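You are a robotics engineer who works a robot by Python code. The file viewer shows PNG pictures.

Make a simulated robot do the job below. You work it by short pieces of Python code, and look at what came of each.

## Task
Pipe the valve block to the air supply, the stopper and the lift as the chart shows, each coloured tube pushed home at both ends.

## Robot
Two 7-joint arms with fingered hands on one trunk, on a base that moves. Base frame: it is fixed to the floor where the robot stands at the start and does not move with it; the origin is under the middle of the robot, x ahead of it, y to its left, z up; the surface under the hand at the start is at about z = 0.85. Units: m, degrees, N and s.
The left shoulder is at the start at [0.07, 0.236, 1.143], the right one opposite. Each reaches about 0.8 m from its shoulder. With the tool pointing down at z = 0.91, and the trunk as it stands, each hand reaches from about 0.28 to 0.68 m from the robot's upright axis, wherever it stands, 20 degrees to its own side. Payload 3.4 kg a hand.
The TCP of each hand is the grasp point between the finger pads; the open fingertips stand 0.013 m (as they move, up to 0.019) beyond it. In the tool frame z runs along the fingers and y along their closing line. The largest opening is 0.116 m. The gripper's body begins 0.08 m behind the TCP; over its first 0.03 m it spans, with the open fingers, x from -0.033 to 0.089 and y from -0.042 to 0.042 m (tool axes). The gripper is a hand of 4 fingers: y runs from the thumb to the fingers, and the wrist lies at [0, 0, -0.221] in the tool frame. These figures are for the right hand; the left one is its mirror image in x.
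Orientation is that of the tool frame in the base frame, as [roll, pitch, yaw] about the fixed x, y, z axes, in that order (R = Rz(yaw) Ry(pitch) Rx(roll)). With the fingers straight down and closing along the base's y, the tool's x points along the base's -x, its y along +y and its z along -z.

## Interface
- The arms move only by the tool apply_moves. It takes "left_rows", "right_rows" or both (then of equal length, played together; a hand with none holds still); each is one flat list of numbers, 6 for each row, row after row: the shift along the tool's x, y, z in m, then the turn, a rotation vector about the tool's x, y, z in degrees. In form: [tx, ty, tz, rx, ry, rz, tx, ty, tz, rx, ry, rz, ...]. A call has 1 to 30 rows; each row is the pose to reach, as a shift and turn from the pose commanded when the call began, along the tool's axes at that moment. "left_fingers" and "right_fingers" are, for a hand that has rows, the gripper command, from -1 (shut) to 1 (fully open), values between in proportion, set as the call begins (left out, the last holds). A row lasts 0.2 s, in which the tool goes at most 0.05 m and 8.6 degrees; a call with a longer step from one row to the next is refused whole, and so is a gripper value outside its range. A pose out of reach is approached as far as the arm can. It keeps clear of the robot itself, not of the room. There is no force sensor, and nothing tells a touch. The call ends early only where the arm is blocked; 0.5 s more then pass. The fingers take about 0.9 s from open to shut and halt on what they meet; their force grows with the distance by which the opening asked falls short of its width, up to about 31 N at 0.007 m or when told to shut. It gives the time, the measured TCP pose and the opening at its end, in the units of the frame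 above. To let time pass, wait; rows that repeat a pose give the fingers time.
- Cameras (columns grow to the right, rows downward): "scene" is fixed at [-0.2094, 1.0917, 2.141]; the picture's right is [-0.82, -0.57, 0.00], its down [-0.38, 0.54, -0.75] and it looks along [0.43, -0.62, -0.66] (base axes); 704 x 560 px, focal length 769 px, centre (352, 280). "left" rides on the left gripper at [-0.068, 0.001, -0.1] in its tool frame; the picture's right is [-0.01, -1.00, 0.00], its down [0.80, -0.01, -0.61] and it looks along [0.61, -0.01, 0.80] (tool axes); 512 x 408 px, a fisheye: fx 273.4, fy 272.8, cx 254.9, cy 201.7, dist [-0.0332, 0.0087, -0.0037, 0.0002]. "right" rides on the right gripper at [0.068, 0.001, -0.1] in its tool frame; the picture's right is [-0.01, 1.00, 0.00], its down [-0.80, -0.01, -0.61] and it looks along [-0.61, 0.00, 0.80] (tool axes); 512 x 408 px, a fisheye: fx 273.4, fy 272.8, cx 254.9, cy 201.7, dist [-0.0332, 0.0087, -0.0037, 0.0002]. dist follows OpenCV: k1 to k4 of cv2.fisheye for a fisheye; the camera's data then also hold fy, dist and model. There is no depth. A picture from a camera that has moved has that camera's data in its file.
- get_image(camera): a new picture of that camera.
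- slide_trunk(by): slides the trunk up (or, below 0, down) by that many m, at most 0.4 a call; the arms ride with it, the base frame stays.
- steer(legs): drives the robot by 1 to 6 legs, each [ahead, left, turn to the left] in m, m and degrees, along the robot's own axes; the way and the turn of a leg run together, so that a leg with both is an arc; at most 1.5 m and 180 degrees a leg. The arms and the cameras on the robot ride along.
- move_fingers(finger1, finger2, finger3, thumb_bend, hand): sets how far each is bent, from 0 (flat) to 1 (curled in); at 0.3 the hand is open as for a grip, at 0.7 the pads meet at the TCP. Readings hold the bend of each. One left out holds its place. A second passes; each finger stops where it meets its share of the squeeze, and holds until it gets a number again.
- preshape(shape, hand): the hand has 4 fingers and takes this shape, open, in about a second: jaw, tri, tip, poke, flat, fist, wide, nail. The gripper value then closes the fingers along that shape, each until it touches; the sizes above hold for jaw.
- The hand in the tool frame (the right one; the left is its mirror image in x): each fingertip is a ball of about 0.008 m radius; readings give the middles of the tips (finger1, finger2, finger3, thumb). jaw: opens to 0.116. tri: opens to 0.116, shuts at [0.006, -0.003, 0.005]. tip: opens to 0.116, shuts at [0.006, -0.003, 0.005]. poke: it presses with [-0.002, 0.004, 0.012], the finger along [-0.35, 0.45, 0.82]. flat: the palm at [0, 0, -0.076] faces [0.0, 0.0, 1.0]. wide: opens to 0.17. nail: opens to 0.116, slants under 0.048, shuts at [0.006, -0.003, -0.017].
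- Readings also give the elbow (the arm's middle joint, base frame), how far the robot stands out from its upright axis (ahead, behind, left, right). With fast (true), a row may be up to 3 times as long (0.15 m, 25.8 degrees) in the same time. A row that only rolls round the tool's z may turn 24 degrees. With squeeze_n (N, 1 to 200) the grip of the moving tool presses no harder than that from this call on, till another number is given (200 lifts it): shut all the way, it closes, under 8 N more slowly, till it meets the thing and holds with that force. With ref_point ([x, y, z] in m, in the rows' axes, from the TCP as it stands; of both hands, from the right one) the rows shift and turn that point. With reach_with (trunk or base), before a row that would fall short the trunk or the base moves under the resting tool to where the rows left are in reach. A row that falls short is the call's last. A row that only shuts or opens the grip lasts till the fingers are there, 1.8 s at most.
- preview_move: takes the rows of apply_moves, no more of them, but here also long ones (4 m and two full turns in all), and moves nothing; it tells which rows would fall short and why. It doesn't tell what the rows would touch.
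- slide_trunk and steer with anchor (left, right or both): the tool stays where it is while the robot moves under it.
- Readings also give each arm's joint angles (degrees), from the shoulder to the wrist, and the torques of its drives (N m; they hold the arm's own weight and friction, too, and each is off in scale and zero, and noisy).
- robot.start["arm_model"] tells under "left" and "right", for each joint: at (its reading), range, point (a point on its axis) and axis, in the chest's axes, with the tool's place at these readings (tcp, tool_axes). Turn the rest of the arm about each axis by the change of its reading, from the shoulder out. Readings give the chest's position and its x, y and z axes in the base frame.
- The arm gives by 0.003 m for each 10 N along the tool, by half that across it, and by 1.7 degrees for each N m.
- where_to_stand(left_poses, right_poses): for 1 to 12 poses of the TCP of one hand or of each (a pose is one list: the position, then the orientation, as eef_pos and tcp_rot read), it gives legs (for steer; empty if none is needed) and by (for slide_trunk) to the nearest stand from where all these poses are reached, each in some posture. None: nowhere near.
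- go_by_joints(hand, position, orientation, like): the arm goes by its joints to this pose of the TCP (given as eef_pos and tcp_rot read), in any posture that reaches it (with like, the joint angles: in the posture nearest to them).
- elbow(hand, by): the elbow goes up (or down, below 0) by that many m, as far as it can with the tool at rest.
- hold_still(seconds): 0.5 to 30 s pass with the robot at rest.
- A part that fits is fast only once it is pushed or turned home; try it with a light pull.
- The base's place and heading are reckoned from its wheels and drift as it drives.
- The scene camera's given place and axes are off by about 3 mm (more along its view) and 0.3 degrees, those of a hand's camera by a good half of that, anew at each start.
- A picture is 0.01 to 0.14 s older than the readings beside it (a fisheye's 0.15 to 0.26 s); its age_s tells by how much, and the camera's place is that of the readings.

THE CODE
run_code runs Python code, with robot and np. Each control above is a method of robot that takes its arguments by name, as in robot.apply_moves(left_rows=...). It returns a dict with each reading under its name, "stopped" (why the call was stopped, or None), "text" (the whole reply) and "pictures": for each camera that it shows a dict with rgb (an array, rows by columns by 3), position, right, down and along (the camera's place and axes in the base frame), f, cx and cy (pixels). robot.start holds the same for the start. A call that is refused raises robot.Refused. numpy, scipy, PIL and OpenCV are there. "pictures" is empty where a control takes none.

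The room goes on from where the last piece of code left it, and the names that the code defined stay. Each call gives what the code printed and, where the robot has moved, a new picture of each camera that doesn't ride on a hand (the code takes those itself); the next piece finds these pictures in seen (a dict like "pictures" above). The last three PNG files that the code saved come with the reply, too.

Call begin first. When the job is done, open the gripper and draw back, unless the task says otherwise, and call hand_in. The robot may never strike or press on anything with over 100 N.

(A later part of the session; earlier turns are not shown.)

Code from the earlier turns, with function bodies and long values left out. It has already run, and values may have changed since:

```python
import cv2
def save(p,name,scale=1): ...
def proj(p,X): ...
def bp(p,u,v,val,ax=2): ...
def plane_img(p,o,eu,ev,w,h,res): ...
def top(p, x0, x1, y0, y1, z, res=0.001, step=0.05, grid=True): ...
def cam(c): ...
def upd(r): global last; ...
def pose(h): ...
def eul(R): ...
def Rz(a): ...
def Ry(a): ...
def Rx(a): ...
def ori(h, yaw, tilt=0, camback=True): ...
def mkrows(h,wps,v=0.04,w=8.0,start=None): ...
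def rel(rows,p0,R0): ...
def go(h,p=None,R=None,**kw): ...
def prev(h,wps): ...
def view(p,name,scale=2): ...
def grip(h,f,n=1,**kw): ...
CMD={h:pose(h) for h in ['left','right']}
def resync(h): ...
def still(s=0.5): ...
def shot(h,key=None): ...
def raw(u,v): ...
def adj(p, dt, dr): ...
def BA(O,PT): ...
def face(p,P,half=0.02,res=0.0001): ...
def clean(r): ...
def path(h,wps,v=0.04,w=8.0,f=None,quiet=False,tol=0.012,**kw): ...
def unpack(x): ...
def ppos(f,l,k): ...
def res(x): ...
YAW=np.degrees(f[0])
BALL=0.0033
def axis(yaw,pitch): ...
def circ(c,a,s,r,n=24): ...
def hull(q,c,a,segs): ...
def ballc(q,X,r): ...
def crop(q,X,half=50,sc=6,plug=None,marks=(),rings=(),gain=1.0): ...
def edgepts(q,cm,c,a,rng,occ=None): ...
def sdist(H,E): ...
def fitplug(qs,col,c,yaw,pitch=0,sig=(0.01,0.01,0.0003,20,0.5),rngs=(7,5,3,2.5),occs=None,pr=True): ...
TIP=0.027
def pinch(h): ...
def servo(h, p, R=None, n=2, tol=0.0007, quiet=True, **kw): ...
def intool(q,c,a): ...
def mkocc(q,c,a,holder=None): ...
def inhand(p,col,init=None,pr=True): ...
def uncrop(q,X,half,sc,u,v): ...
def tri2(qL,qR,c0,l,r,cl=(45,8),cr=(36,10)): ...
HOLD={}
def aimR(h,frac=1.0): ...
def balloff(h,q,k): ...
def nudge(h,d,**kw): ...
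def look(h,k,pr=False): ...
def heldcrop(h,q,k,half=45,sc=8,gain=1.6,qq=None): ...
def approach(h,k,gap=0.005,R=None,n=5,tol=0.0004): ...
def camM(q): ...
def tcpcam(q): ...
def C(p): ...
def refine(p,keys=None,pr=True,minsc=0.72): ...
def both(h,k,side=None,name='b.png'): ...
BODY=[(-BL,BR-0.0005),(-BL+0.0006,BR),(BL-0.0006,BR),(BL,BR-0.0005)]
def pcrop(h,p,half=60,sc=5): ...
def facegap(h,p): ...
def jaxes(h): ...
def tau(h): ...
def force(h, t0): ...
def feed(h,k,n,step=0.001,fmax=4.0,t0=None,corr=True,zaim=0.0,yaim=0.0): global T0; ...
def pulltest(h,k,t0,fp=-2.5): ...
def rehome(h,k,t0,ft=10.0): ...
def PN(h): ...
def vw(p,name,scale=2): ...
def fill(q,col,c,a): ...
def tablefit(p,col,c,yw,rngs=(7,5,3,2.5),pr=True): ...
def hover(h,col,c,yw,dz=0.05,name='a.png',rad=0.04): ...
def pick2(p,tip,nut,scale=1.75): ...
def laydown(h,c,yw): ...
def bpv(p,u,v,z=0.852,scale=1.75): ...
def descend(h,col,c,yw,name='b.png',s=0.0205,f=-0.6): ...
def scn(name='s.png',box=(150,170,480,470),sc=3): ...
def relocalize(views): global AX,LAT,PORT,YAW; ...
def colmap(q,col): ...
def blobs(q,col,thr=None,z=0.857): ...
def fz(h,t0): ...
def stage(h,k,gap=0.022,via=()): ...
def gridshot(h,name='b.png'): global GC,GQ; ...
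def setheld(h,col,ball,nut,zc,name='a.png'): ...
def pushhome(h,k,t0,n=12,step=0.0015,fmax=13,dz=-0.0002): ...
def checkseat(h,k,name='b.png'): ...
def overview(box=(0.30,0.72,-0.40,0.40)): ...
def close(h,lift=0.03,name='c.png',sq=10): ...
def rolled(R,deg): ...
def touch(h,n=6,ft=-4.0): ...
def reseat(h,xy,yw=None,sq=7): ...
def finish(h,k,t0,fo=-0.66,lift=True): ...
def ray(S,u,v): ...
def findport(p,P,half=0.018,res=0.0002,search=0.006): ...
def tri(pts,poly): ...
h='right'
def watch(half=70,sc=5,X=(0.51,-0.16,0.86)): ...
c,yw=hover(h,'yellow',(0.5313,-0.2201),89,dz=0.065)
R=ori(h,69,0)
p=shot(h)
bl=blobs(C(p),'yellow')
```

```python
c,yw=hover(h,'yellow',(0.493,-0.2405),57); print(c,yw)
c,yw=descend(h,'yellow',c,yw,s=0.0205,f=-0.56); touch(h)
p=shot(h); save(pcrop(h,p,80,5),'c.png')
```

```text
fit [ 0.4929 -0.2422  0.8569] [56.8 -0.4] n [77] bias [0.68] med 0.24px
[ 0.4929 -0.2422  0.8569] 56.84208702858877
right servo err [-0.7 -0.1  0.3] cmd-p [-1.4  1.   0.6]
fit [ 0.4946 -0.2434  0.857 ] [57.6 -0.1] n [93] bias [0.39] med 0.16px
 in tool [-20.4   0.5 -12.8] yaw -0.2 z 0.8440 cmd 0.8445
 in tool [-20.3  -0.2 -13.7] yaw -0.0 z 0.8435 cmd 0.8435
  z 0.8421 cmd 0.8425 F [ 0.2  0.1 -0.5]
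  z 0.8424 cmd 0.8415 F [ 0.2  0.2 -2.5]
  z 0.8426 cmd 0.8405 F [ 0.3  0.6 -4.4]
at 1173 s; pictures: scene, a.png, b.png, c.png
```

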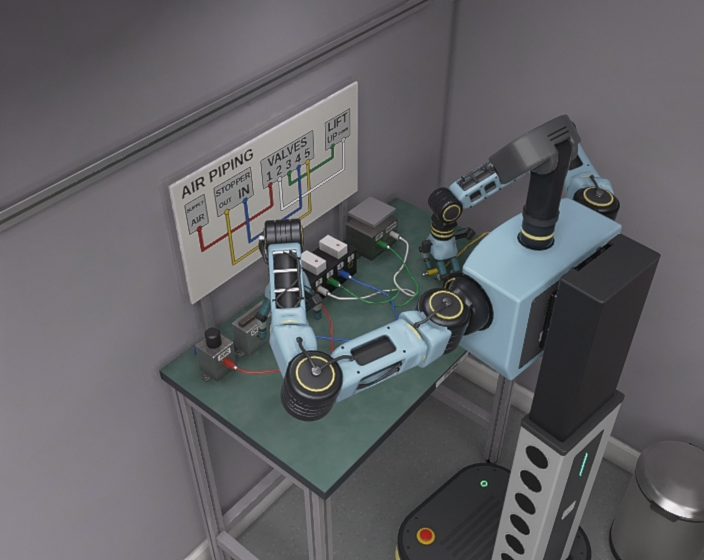

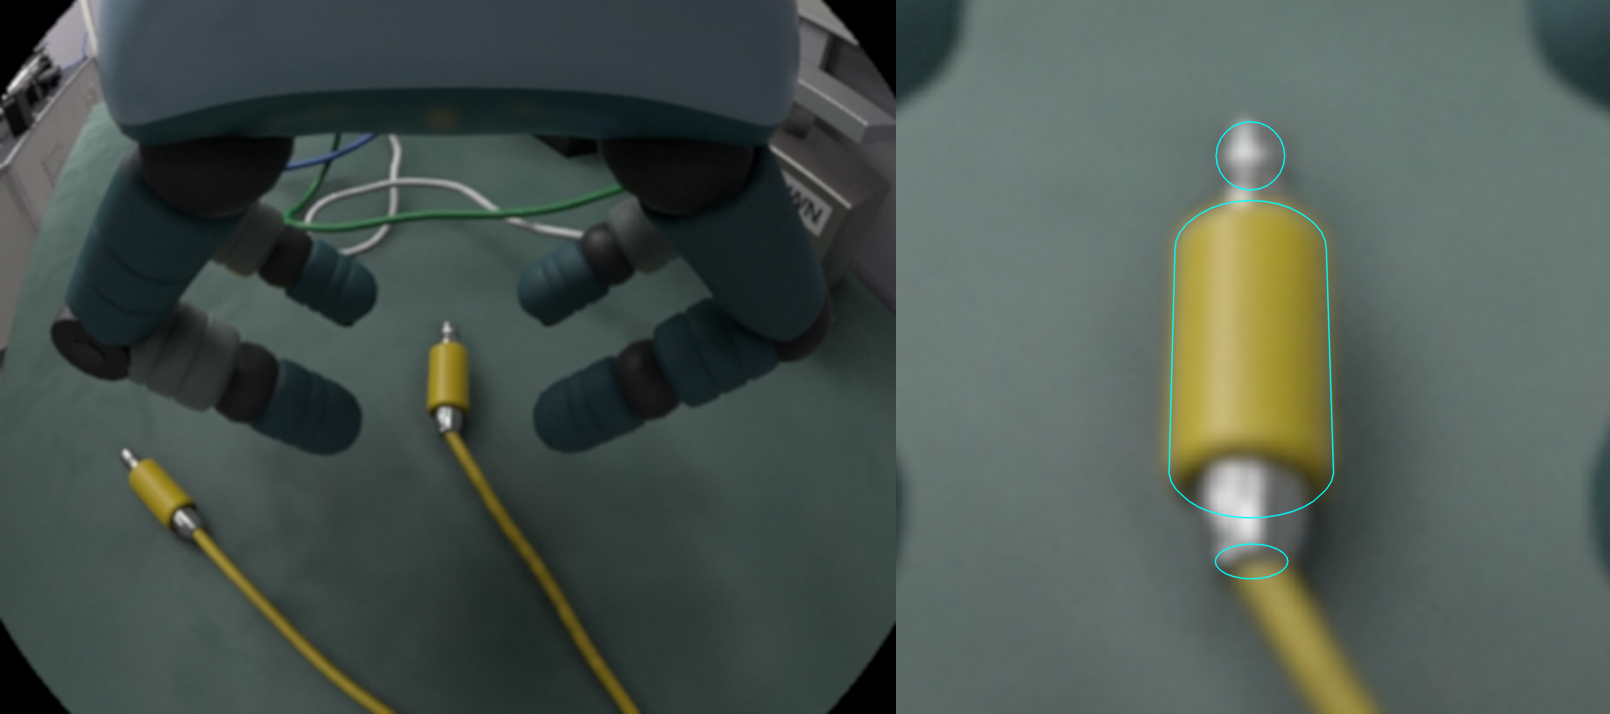

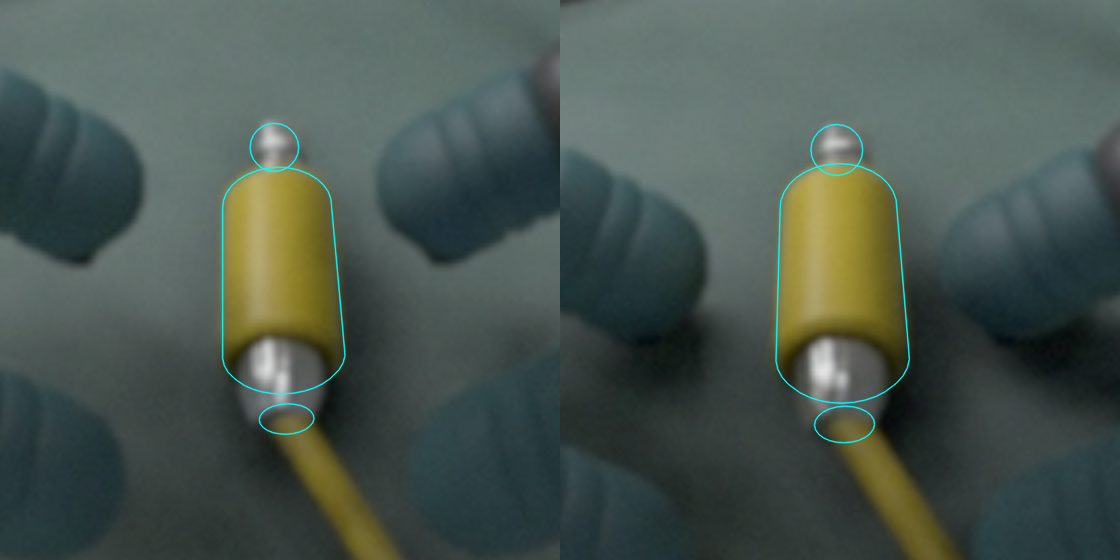

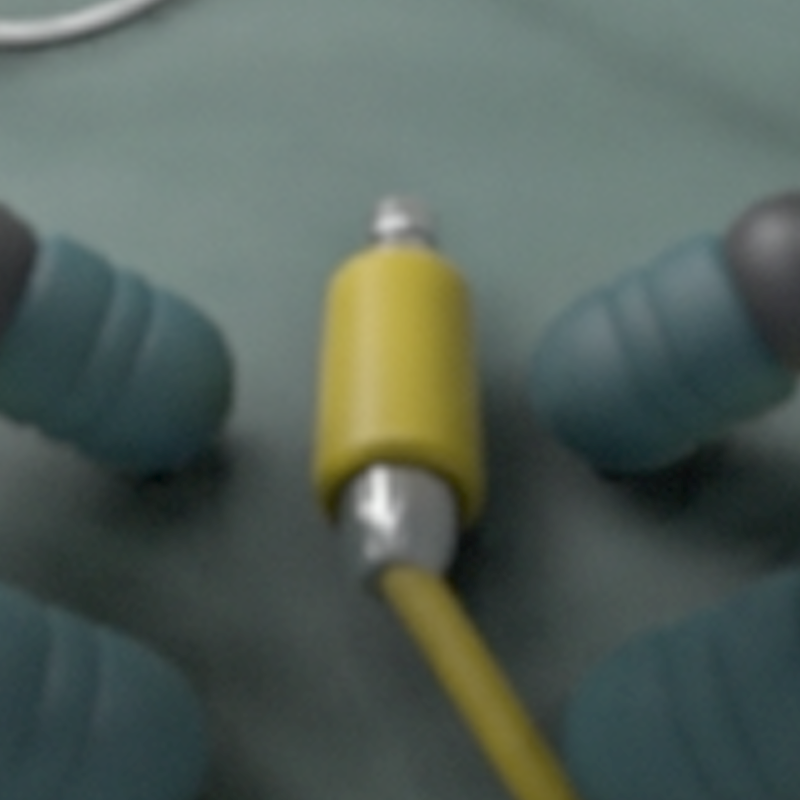

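```python
def look(h,k,pr=False):
    p=shot(h); p2=dict(p)
    if HOLD[h]['col']=='yellow':
        q0=C(p); P,Rr=q0['tcp']; a=Rr@HOLD[h]['a']; c=P+Rr@HOLD[h]['ball']-a*(TIP-BALL)
        m=np.zeros(p['rgb'].shape[:2],np.uint8); cv2.fillConvexPoly(m,np.round(hull(q0,c,a,BODY)*16).astype(np.int32),1,8,4); m=cv2.dilate(m,np.ones((3,3),np.uint8))
        im=p['rgb'].copy(); im[m>0]=(40,40,42); p2['rgb']=im
    q=refine(p2,pr=pr); q['rgb']=p['rgb']; return p,q,balloff(h,q,k)
k='5'
p=close(h,lift=0.03,sq=7)
path(h,[([0.50,-0.24,0.98],ori(h,50,0)),([0.56,-0.14,0.99],ori(h,15,0))],v=0.03,w=6,quiet=True)
S=scn('s.png',box=(300,180,520,380),sc=4)
p=stage(h,k,via=[([0.585,-0.108,0.96],ori(h,YAW,0))]); vw(p,'a.png',1.75)
```

```text
[[0.0189, 0.0082, -0.0163], [-0.019, 0.0126, -0.017], [-0.0188, -0.0116, -0.0185], [0.0198, -0.0069, -0.0174]]
[-0.019   0.0126 -0.017  -0.0188 -0.0116 -0.0185]
right at [ 0.5891 -0.1062  0.8782] [180.    0.  175.5] err [ 1.3  0.6 -1.6] [ 0.  -0.   0.1] w 0.0011 j [95.7, 8.2, -111.5, 78.9, 99.9, -70.8, -29.6]
refine right ['4', '5'] [-0.52  0.77  0.17 -0.04 -0.07 -0.05] [-0.1 -0.4  0.1  0.7]
[ 0.0189  0.0082 -0.0163 -0.019   0.0126 -0.017  -0.0188 -0.0116 -0.0185  0.0198 -0.0069 -0.0174]
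at 1183 s; pictures: scene, s.png, b.png, a.png
```

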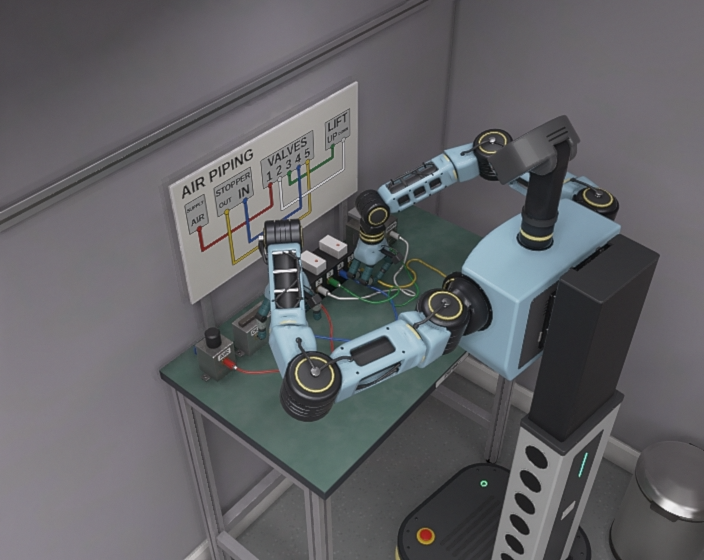

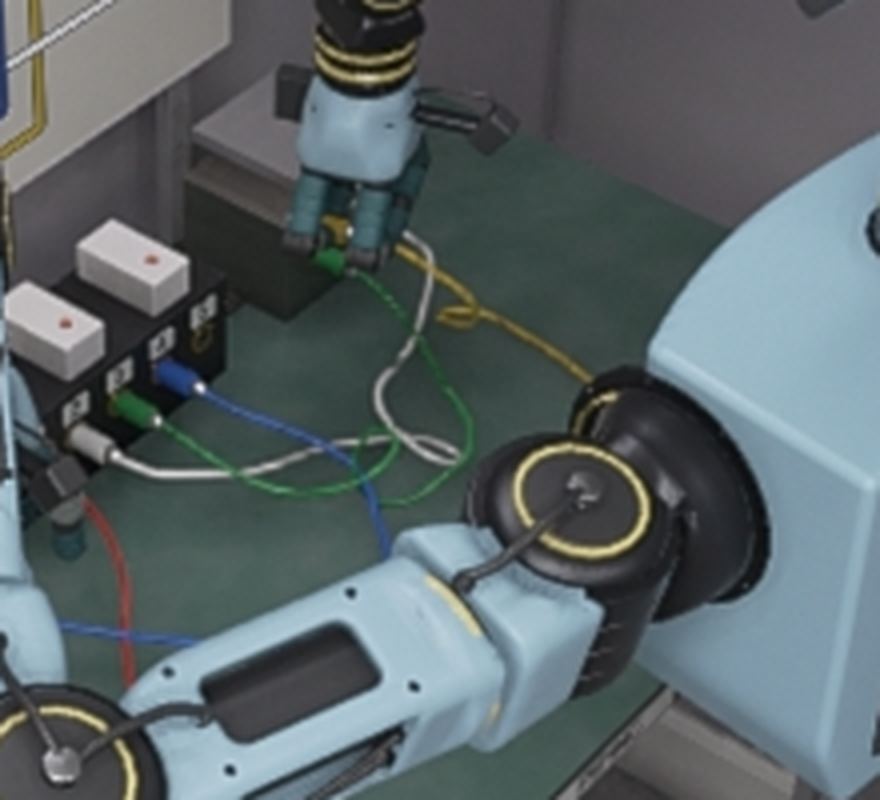

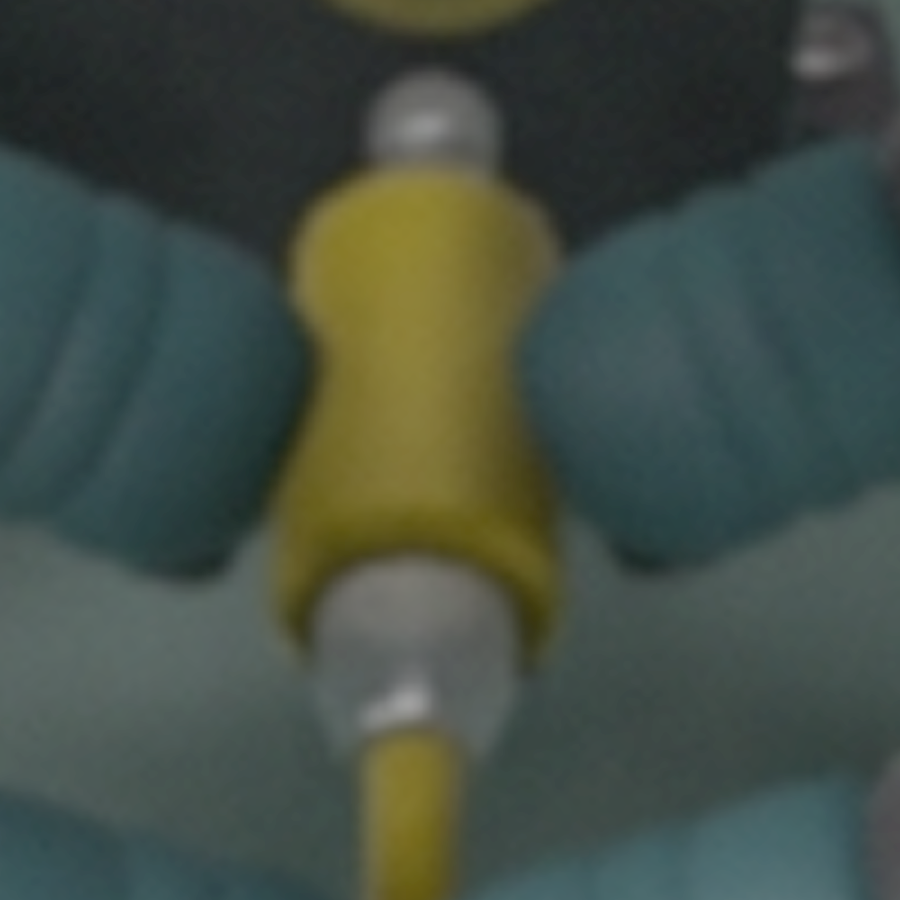

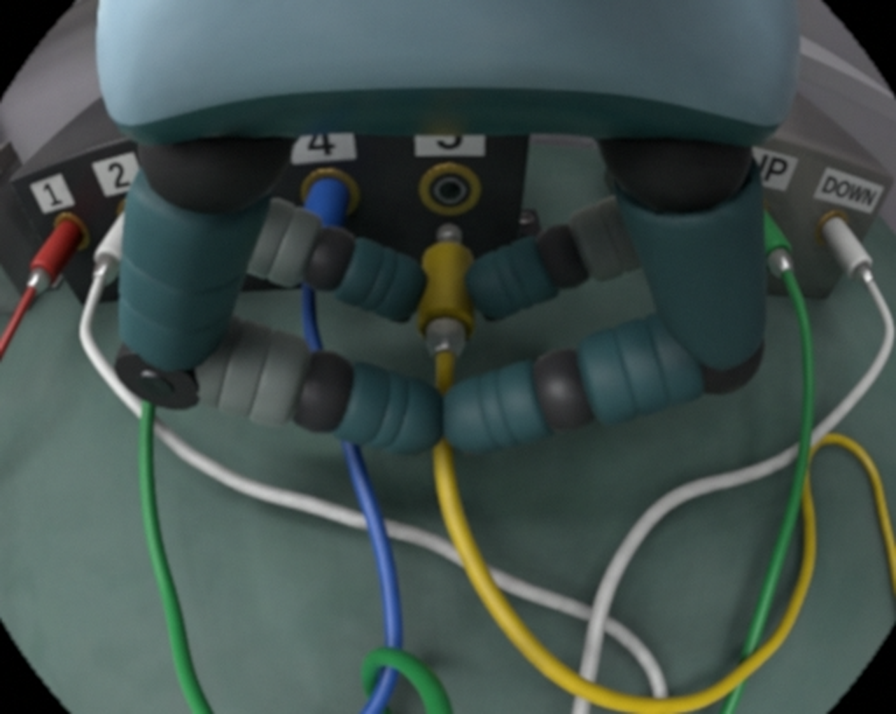

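```python
setheld(h,'yellow',(432,132),(412,754),-0.0154)
Rn=rolled(aimR(h,1.0),7)
p,q,o=approach(h,k,0.0035,Rn,n=5,tol=0.00035)
save(heldcrop(h,q,k,45,8),'c.png'); print(q.get('nports'))
```

```text
centre [-19.9   1.3] yaw, nose-down [-1.7  0.4]
 off [-6.38 -1.76 -1.8 ]
 off [-4.43  0.09  1.88]
 off [-1.79 -0.12 -0.67]
 off [-3.64  0.06  0.09]
['5']
at 1188 s; pictures: scene, a.png, c.png
```

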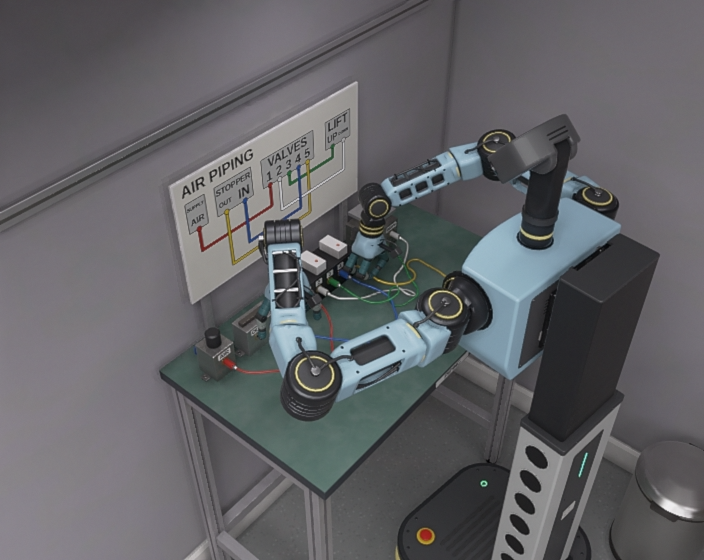

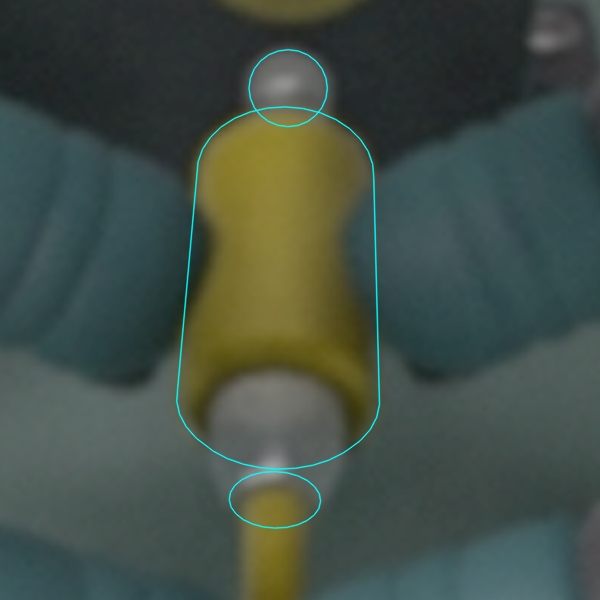

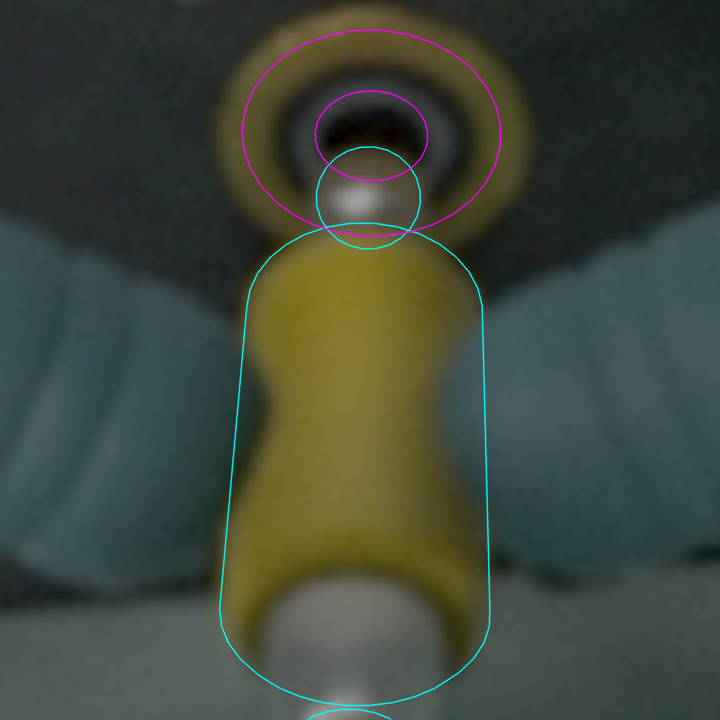

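```python
p,q,o,F=feed(h,k,8,step=0.0014,fmax=3.6,zaim=-0.0002)
save(heldcrop(h,q,k,45,8),'b.png'); vw(p,'a.png',1.75)
```

```text
off [-3.81  0.35  0.77] F [-0.1 -0.2] ['5'] w 24.2
  off [-2.68  1.2   0.42] F [0.1 0.1] ['5', 'UP'] w 24.2
  off [-0.9  -0.19 -0.17] F [-0.  0.] ['5', 'UP'] w 24.2
  off [-0.37 -0.12  0.34] F [0.1 0.1] ['5', 'UP'] w 24.2
  off [1.24 0.09 0.18] F [0.5 0.4] ['5', 'UP'] w 24.2
  off [ 2.83 -0.01 -0.37] F [1.9 0.8] ['5', 'UP'] w 24.2
  off [ 3.31 -0.12  0.58] F [3.2 1.2] ['5', 'UP'] w 24.2
  off [ 4.31 -0.09  0.72] F [3.9 1.1] ['5', 'UP'] w 24.2
at 1196 s; pictures: scene, b.png, a.png
```

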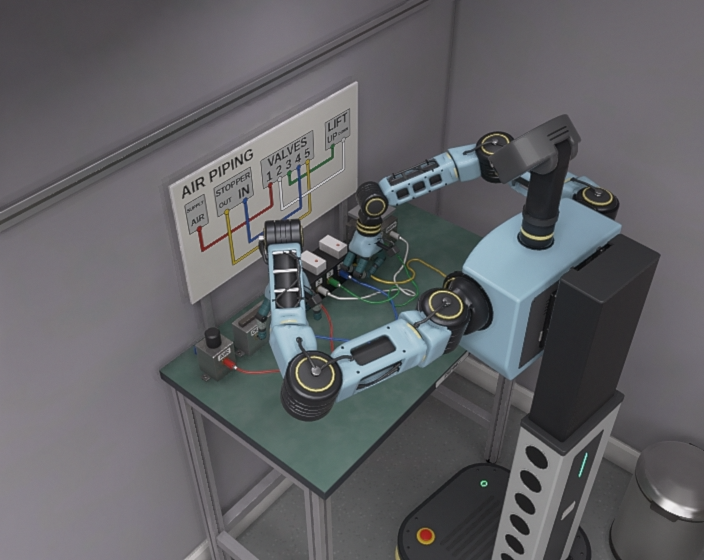

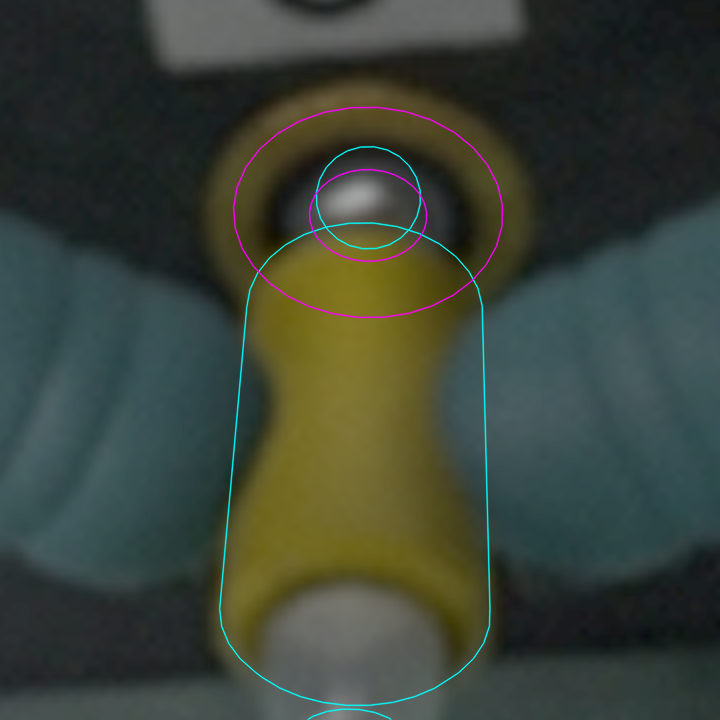

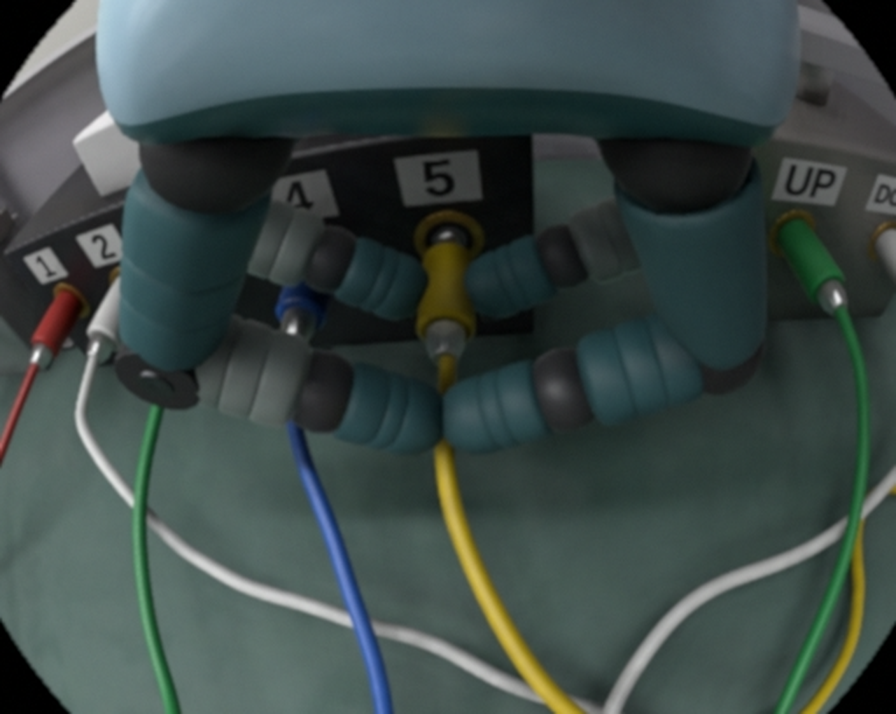

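```python
nudge(h,[0,0.0,-0.0005],f=-1,squeeze_n=10)
p,q,o,F=pushhome(h,k,T0)
save(heldcrop(h,q,k,45,8),'b.png'); vw(p,'a.png',1.75)
```

```text
off [ 6.18 -0.17 -0.37] F [3.  1.3] ['5', 'UP'] w 23.7
  off [ 6.64 -0.18 -0.4 ] F [4.7 1.9] ['5', 'UP'] w 23.7
  off [ 8.09 -0.14 -0.08] F [7.7 2.8] ['5', 'UP'] w 22.9
  off [ 8.7  -0.17 -0.16] F [9.3 2.5] ['5', 'UP'] w 23.1
  off [ 9.46  0.   -0.17] F [11.8  4.1] ['5', 'UP'] w 23.1
  off [13.07 -0.34 -0.02] F [8.8 2.7] ['UP'] w 23.1
  off [14.1  -0.52  0.12] F [9.5 3.1] ['UP'] w 23.1
  off [14.34 -0.54 -0.01] F [11.7  3.3] ['UP'] w 23.1
at 1205 s; pictures: scene, b.png, a.png
```

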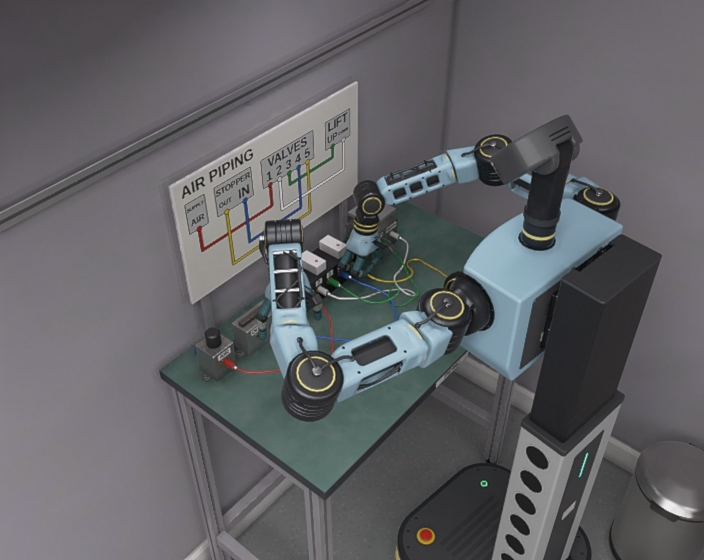

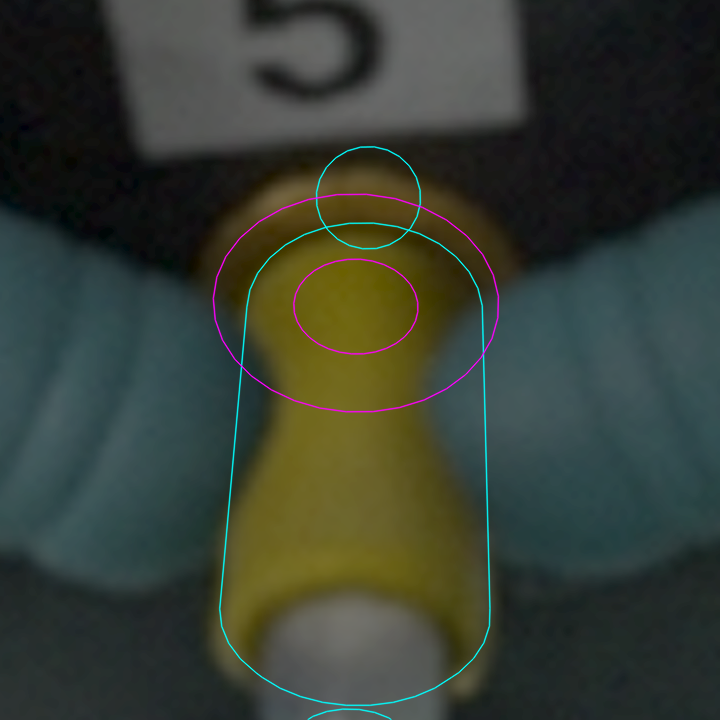

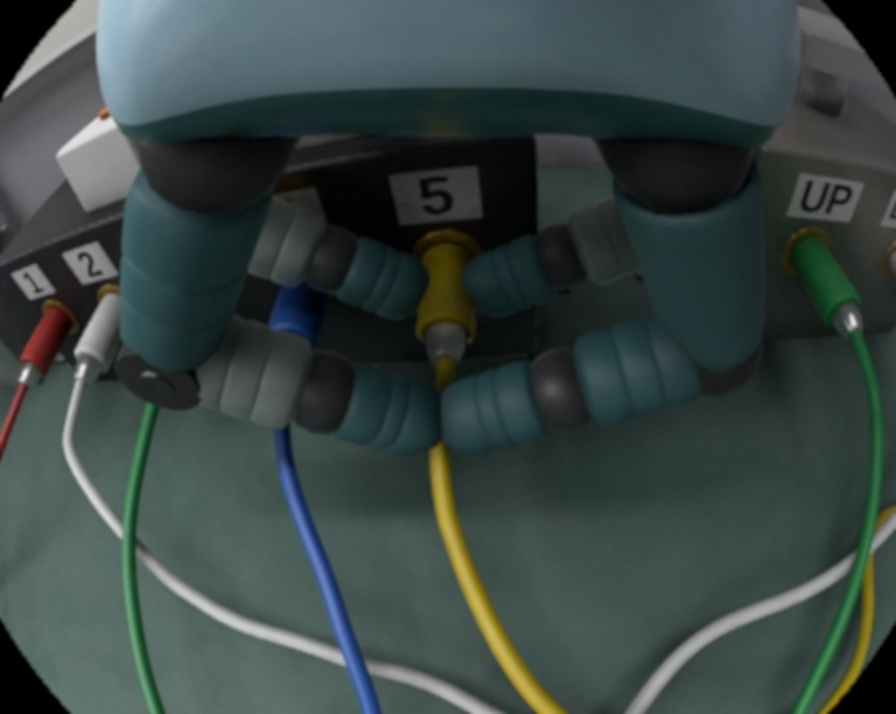

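```python
nudge(h,[0,0,-0.0007])
ok=finish(h,k,T0,fo=-0.66,lift=True); print(ok)
p,q=checkseat(h,k)
```

```text
end [14.51 -0.6  -0.02] [13.3  2.5]
  pull [13.53 -0.91  0.09] F [-1.  -2.1]
  pull [13.38 -0.88  0.03] F [-3.2 -1.8]
  home off [14.05 -0.43  0.34] F [11.3  2.3]
  relaxed [13.17 -0.51 -0.11] [ 0.9 -0.7]
True
no ports
at 1217 s; pictures: scene, b.png
```

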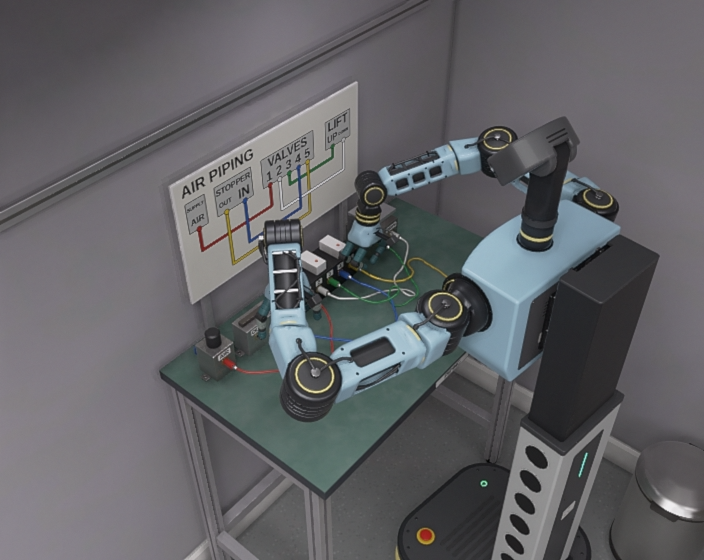

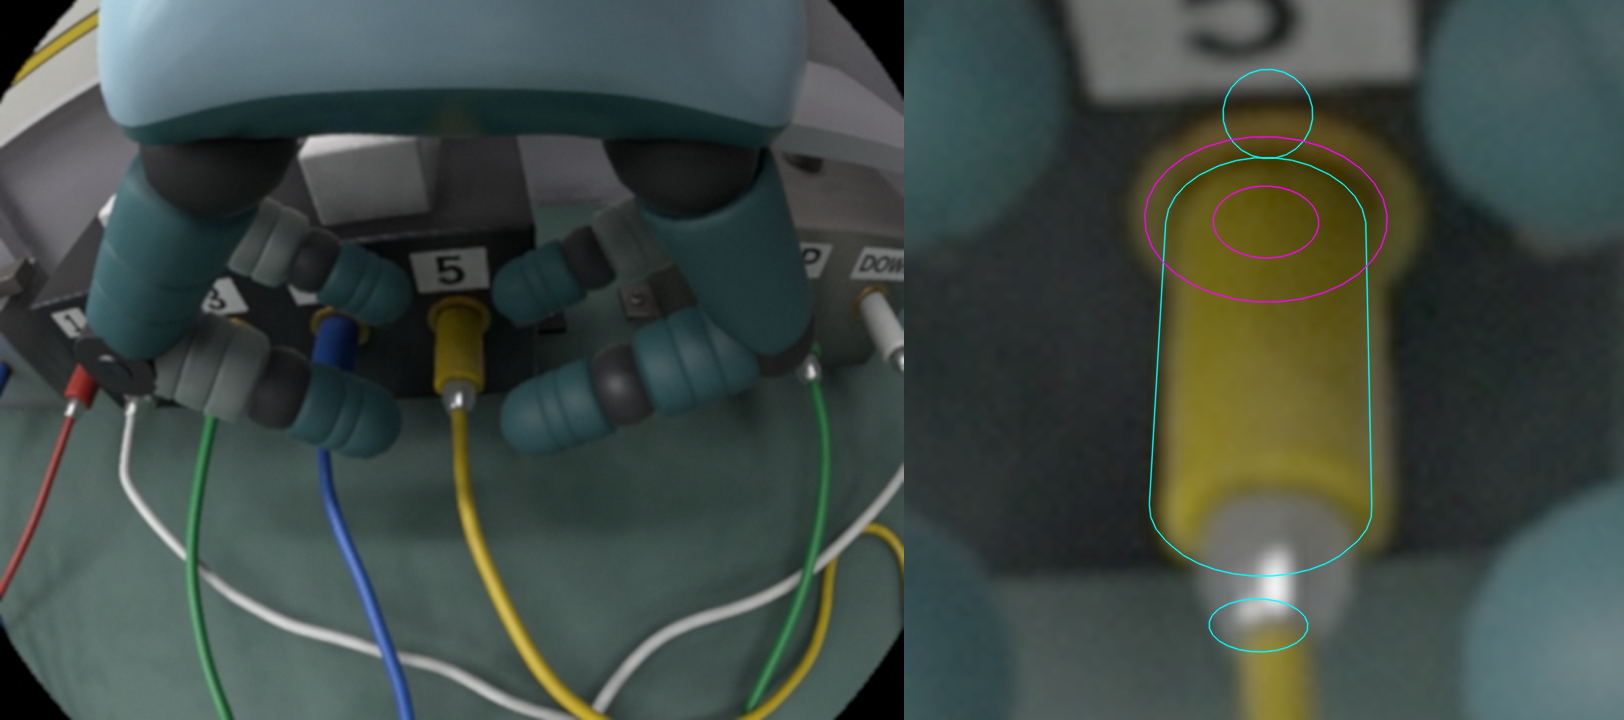

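```python
path('right',[(CMD['right'][0]+[-0.02,0,0.06],ori('right',YAW,0)),([0.45,-0.22,1.06],ori('right',YAW,-10))],v=0.03,quiet=True,f=0.7)
p=shot('right'); vw(p,'a.png',1.75); save(top(C(p),0.22,0.66,-0.48,0.05,0.855,res=0.0005),'b.png'); print(blobs(C(p),'yellow'))
```

```text
[(array([ 0.3267, -0.2129,  0.857 ]), np.float64(94.80928677982055), 120), (array([ 0.6812, -0.0967,  0.857 ]), np.float64(179.4992194904677), 113)]
at 1220 s; pictures: scene, a.png, b.png
```

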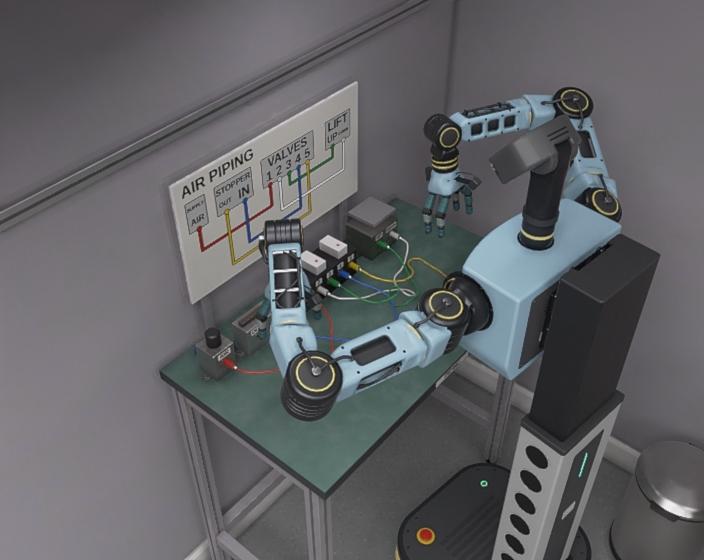

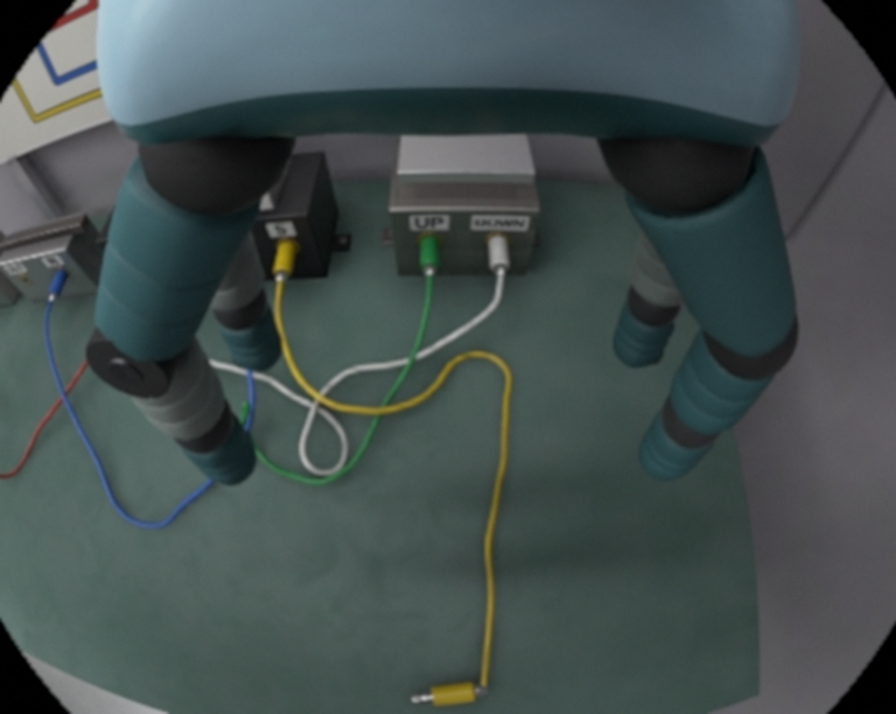

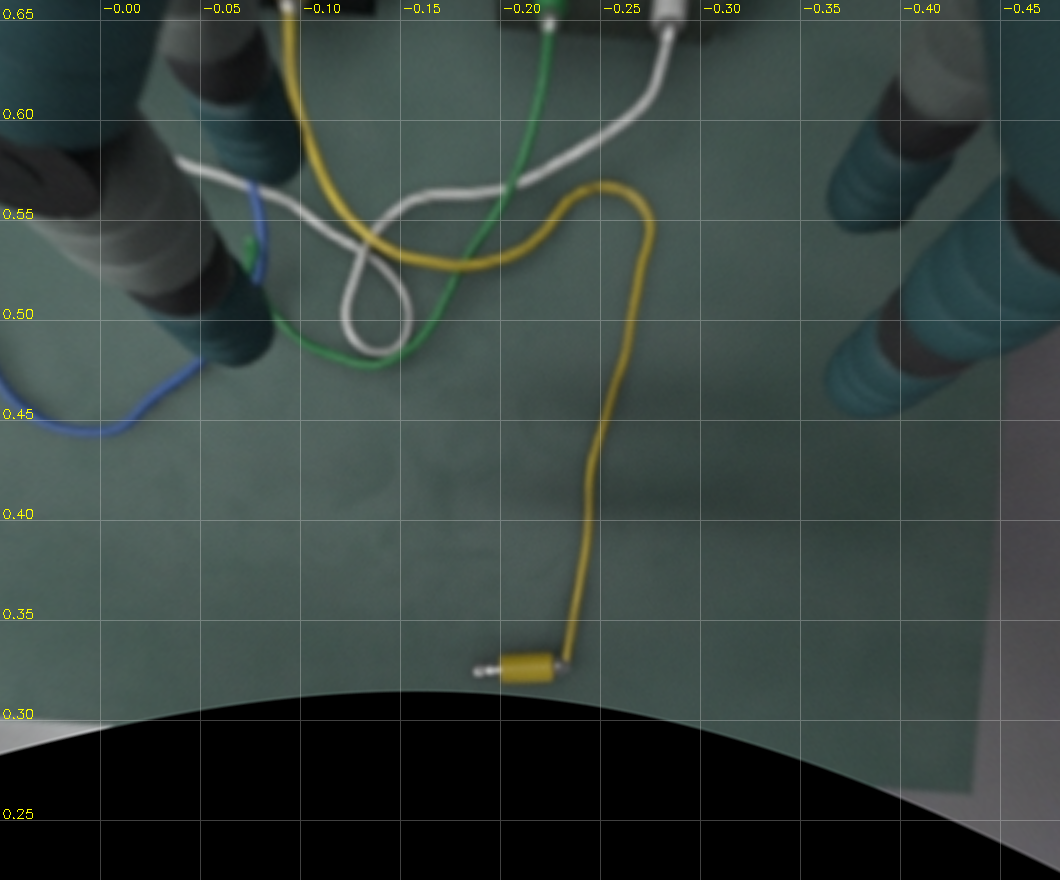

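```python
h='right'
wps=[([0.412,-0.244,0.93],ori(h,-7,0)),([0.412,-0.244,0.842],ori(h,-7,0)),([0.42,-0.235,0.92],ori(h,-7,0)),([0.42,-0.18,0.92],ori(h,-60,0)),([0.395,-0.135,0.91],ori(h,-115,0)),([0.378,-0.17,0.846],ori(h,-115,0))]
r=prev(h,wps)
r=prev('left',[([0.50,0.0,1.0],ori('left',20,0)),([0.42,-0.08,0.95],ori('left',70,0)),([0.41,-0.09,0.842],ori('left',80,0))])
path(h,[([0.43,-0.244,0.98],ori(h,-7,0)),([0.412,-0.244,0.91],ori(h,-7,0))],v=0.025,f=-0.6)
p=shot(h); vw(p,'a.png',1.75); save(top(C(p),0.33,0.50,-0.32,-0.17,0.852,res=0.0003,step=0.02),'b.png')
```

```text
every row is in reach
right fingertips at the last pose, as now bent (base frame): [[0.439, -0.175, 0.842], [0.422, -0.209, 0.842], [0.318, -0.161, 0.842], [0.335, -0.127, 0.842]]
every row is in reach
left fingertips at the last pose, as now bent (base frame): [[0.463, -0.119, 0.837], [0.47, -0.082, 0.837], [0.357, -0.062, 0.838], [0.35, -0.099, 0.837]]
right at [ 0.4132 -0.2435  0.9102] [179.9   0.1 172.8] err [1.2 0.5 0.2] [ 0.1 -0.1 -0.2] w 0.0221 j [106.9, 53.6, -117.1, 133.8, 87.9, -73.4, -16.8]
at 1223 s; pictures: scene, a.png, b.png
```

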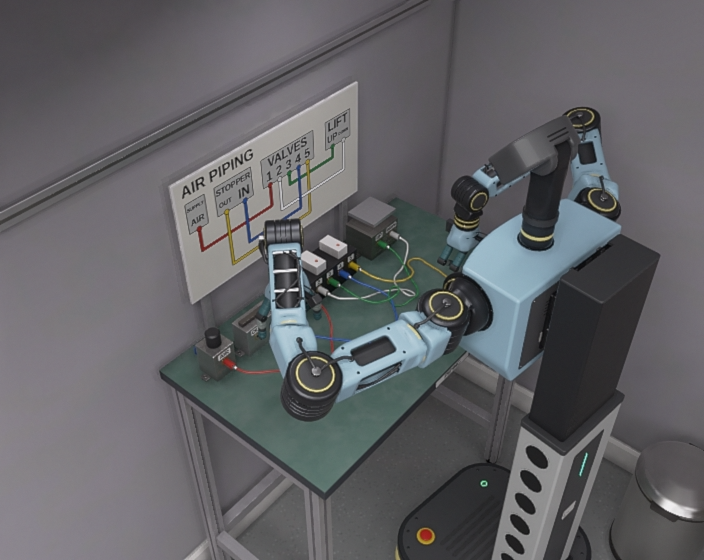

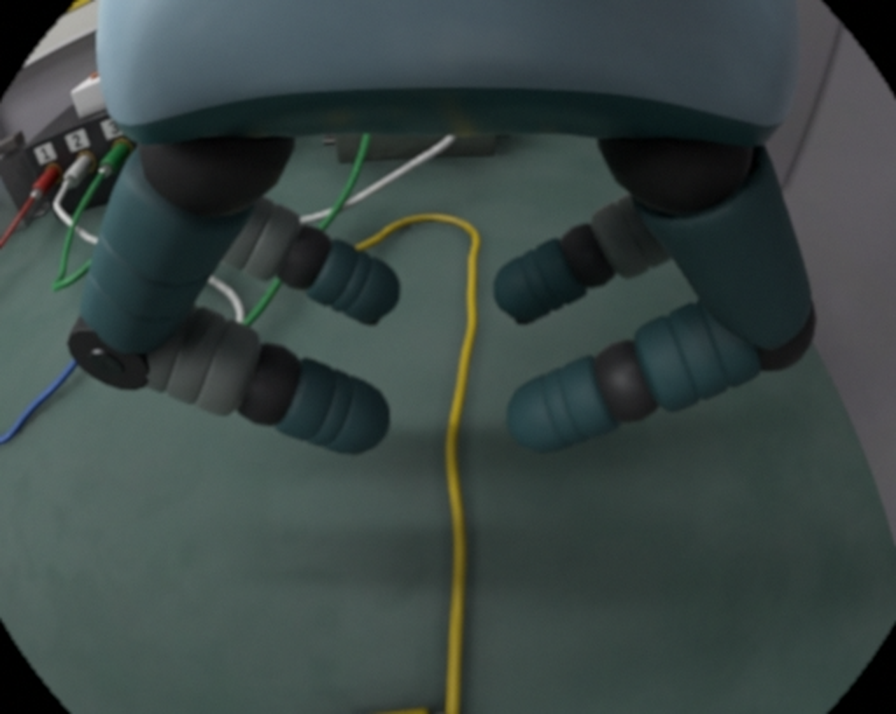

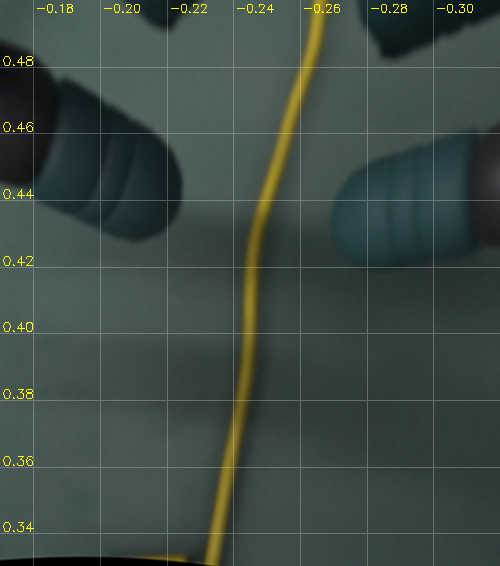

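```python
R=ori(h,-5,0)
servo(h,np.array([0.405,-0.2448,0.856]),R,v=0.015,f=-0.7)
go(h,CMD[h][0]-[0,0,0.0125],None,v=0.004,quiet=True)
touch(h,n=8,ft=-3.5)
grip(h,-1,squeeze_n=12); still(1.0)
go(h,CMD[h][0]+[0,0,0.015],None,v=0.005,quiet=True)
go(h,[0.43,-0.235,0.885],None,v=0.008,quiet=True)
p=shot(h); vw(p,'a.png',1.4)
```

```text
right servo err [-1.6 -0.7  0.8] cmd-p [-1.8  0.6 -0.1]
  z 0.8412 cmd 0.8424 F [-0.1  0.2 -0.2]
  z 0.8412 cmd 0.8414 F [ 0.3 -0.2 -1.2]
  z 0.8419 cmd 0.8404 F [ 1.   0.9 -6.2]
at 1237 s; pictures: scene, a.png
```

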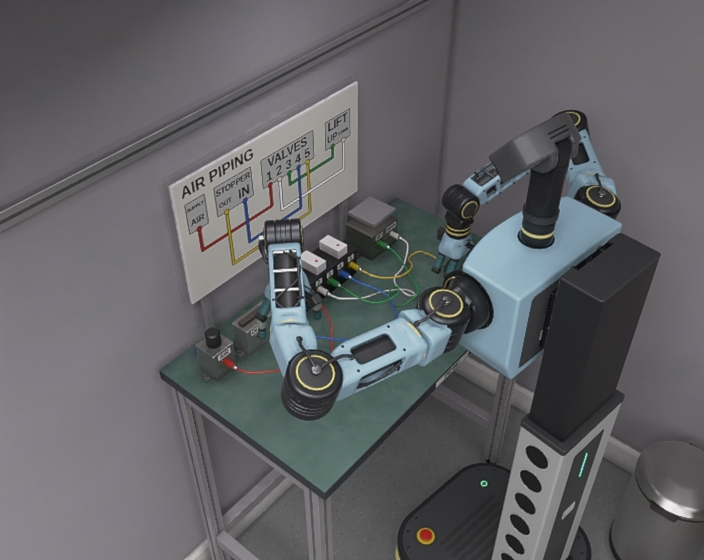

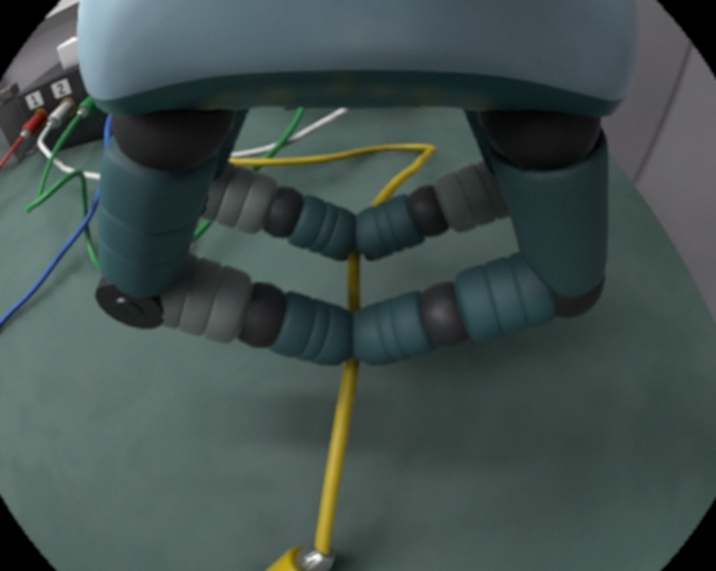

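```python
path(h,[([0.425,-0.21,0.91],ori(h,-30,0)),([0.415,-0.16,0.915],ori(h,-75,0)),([0.395,-0.125,0.905],ori(h,-115,0))],v=0.012,w=4,quiet=True)
p=shot(h); vw(p,'a.png',1.4)
path(h,[([0.39,-0.135,0.87],ori(h,-115,0)),([0.378,-0.165,0.848],ori(h,-115,0))],v=0.007,quiet=True)
p=shot(h); vw(p,'b.png',1.4); print(blobs(C(p),'yellow'))
```

```text
[(array([ 0.4082, -0.1094,  0.857 ]), np.float64(65.20955501943797), 3834), (array([ 0.5052, -0.21  ,  0.857 ]), np.float64(-139.62382893426508), 104), (array([ 0.3791, -0.169 ,  0.857 ]), np.float64(62.6925105646766), 197), (array([ 0.3729, -0.2214,  0.857 ]), np.float64(120.72771605178971), 98)]
at 1247 s; pictures: scene, a.png, b.png
```

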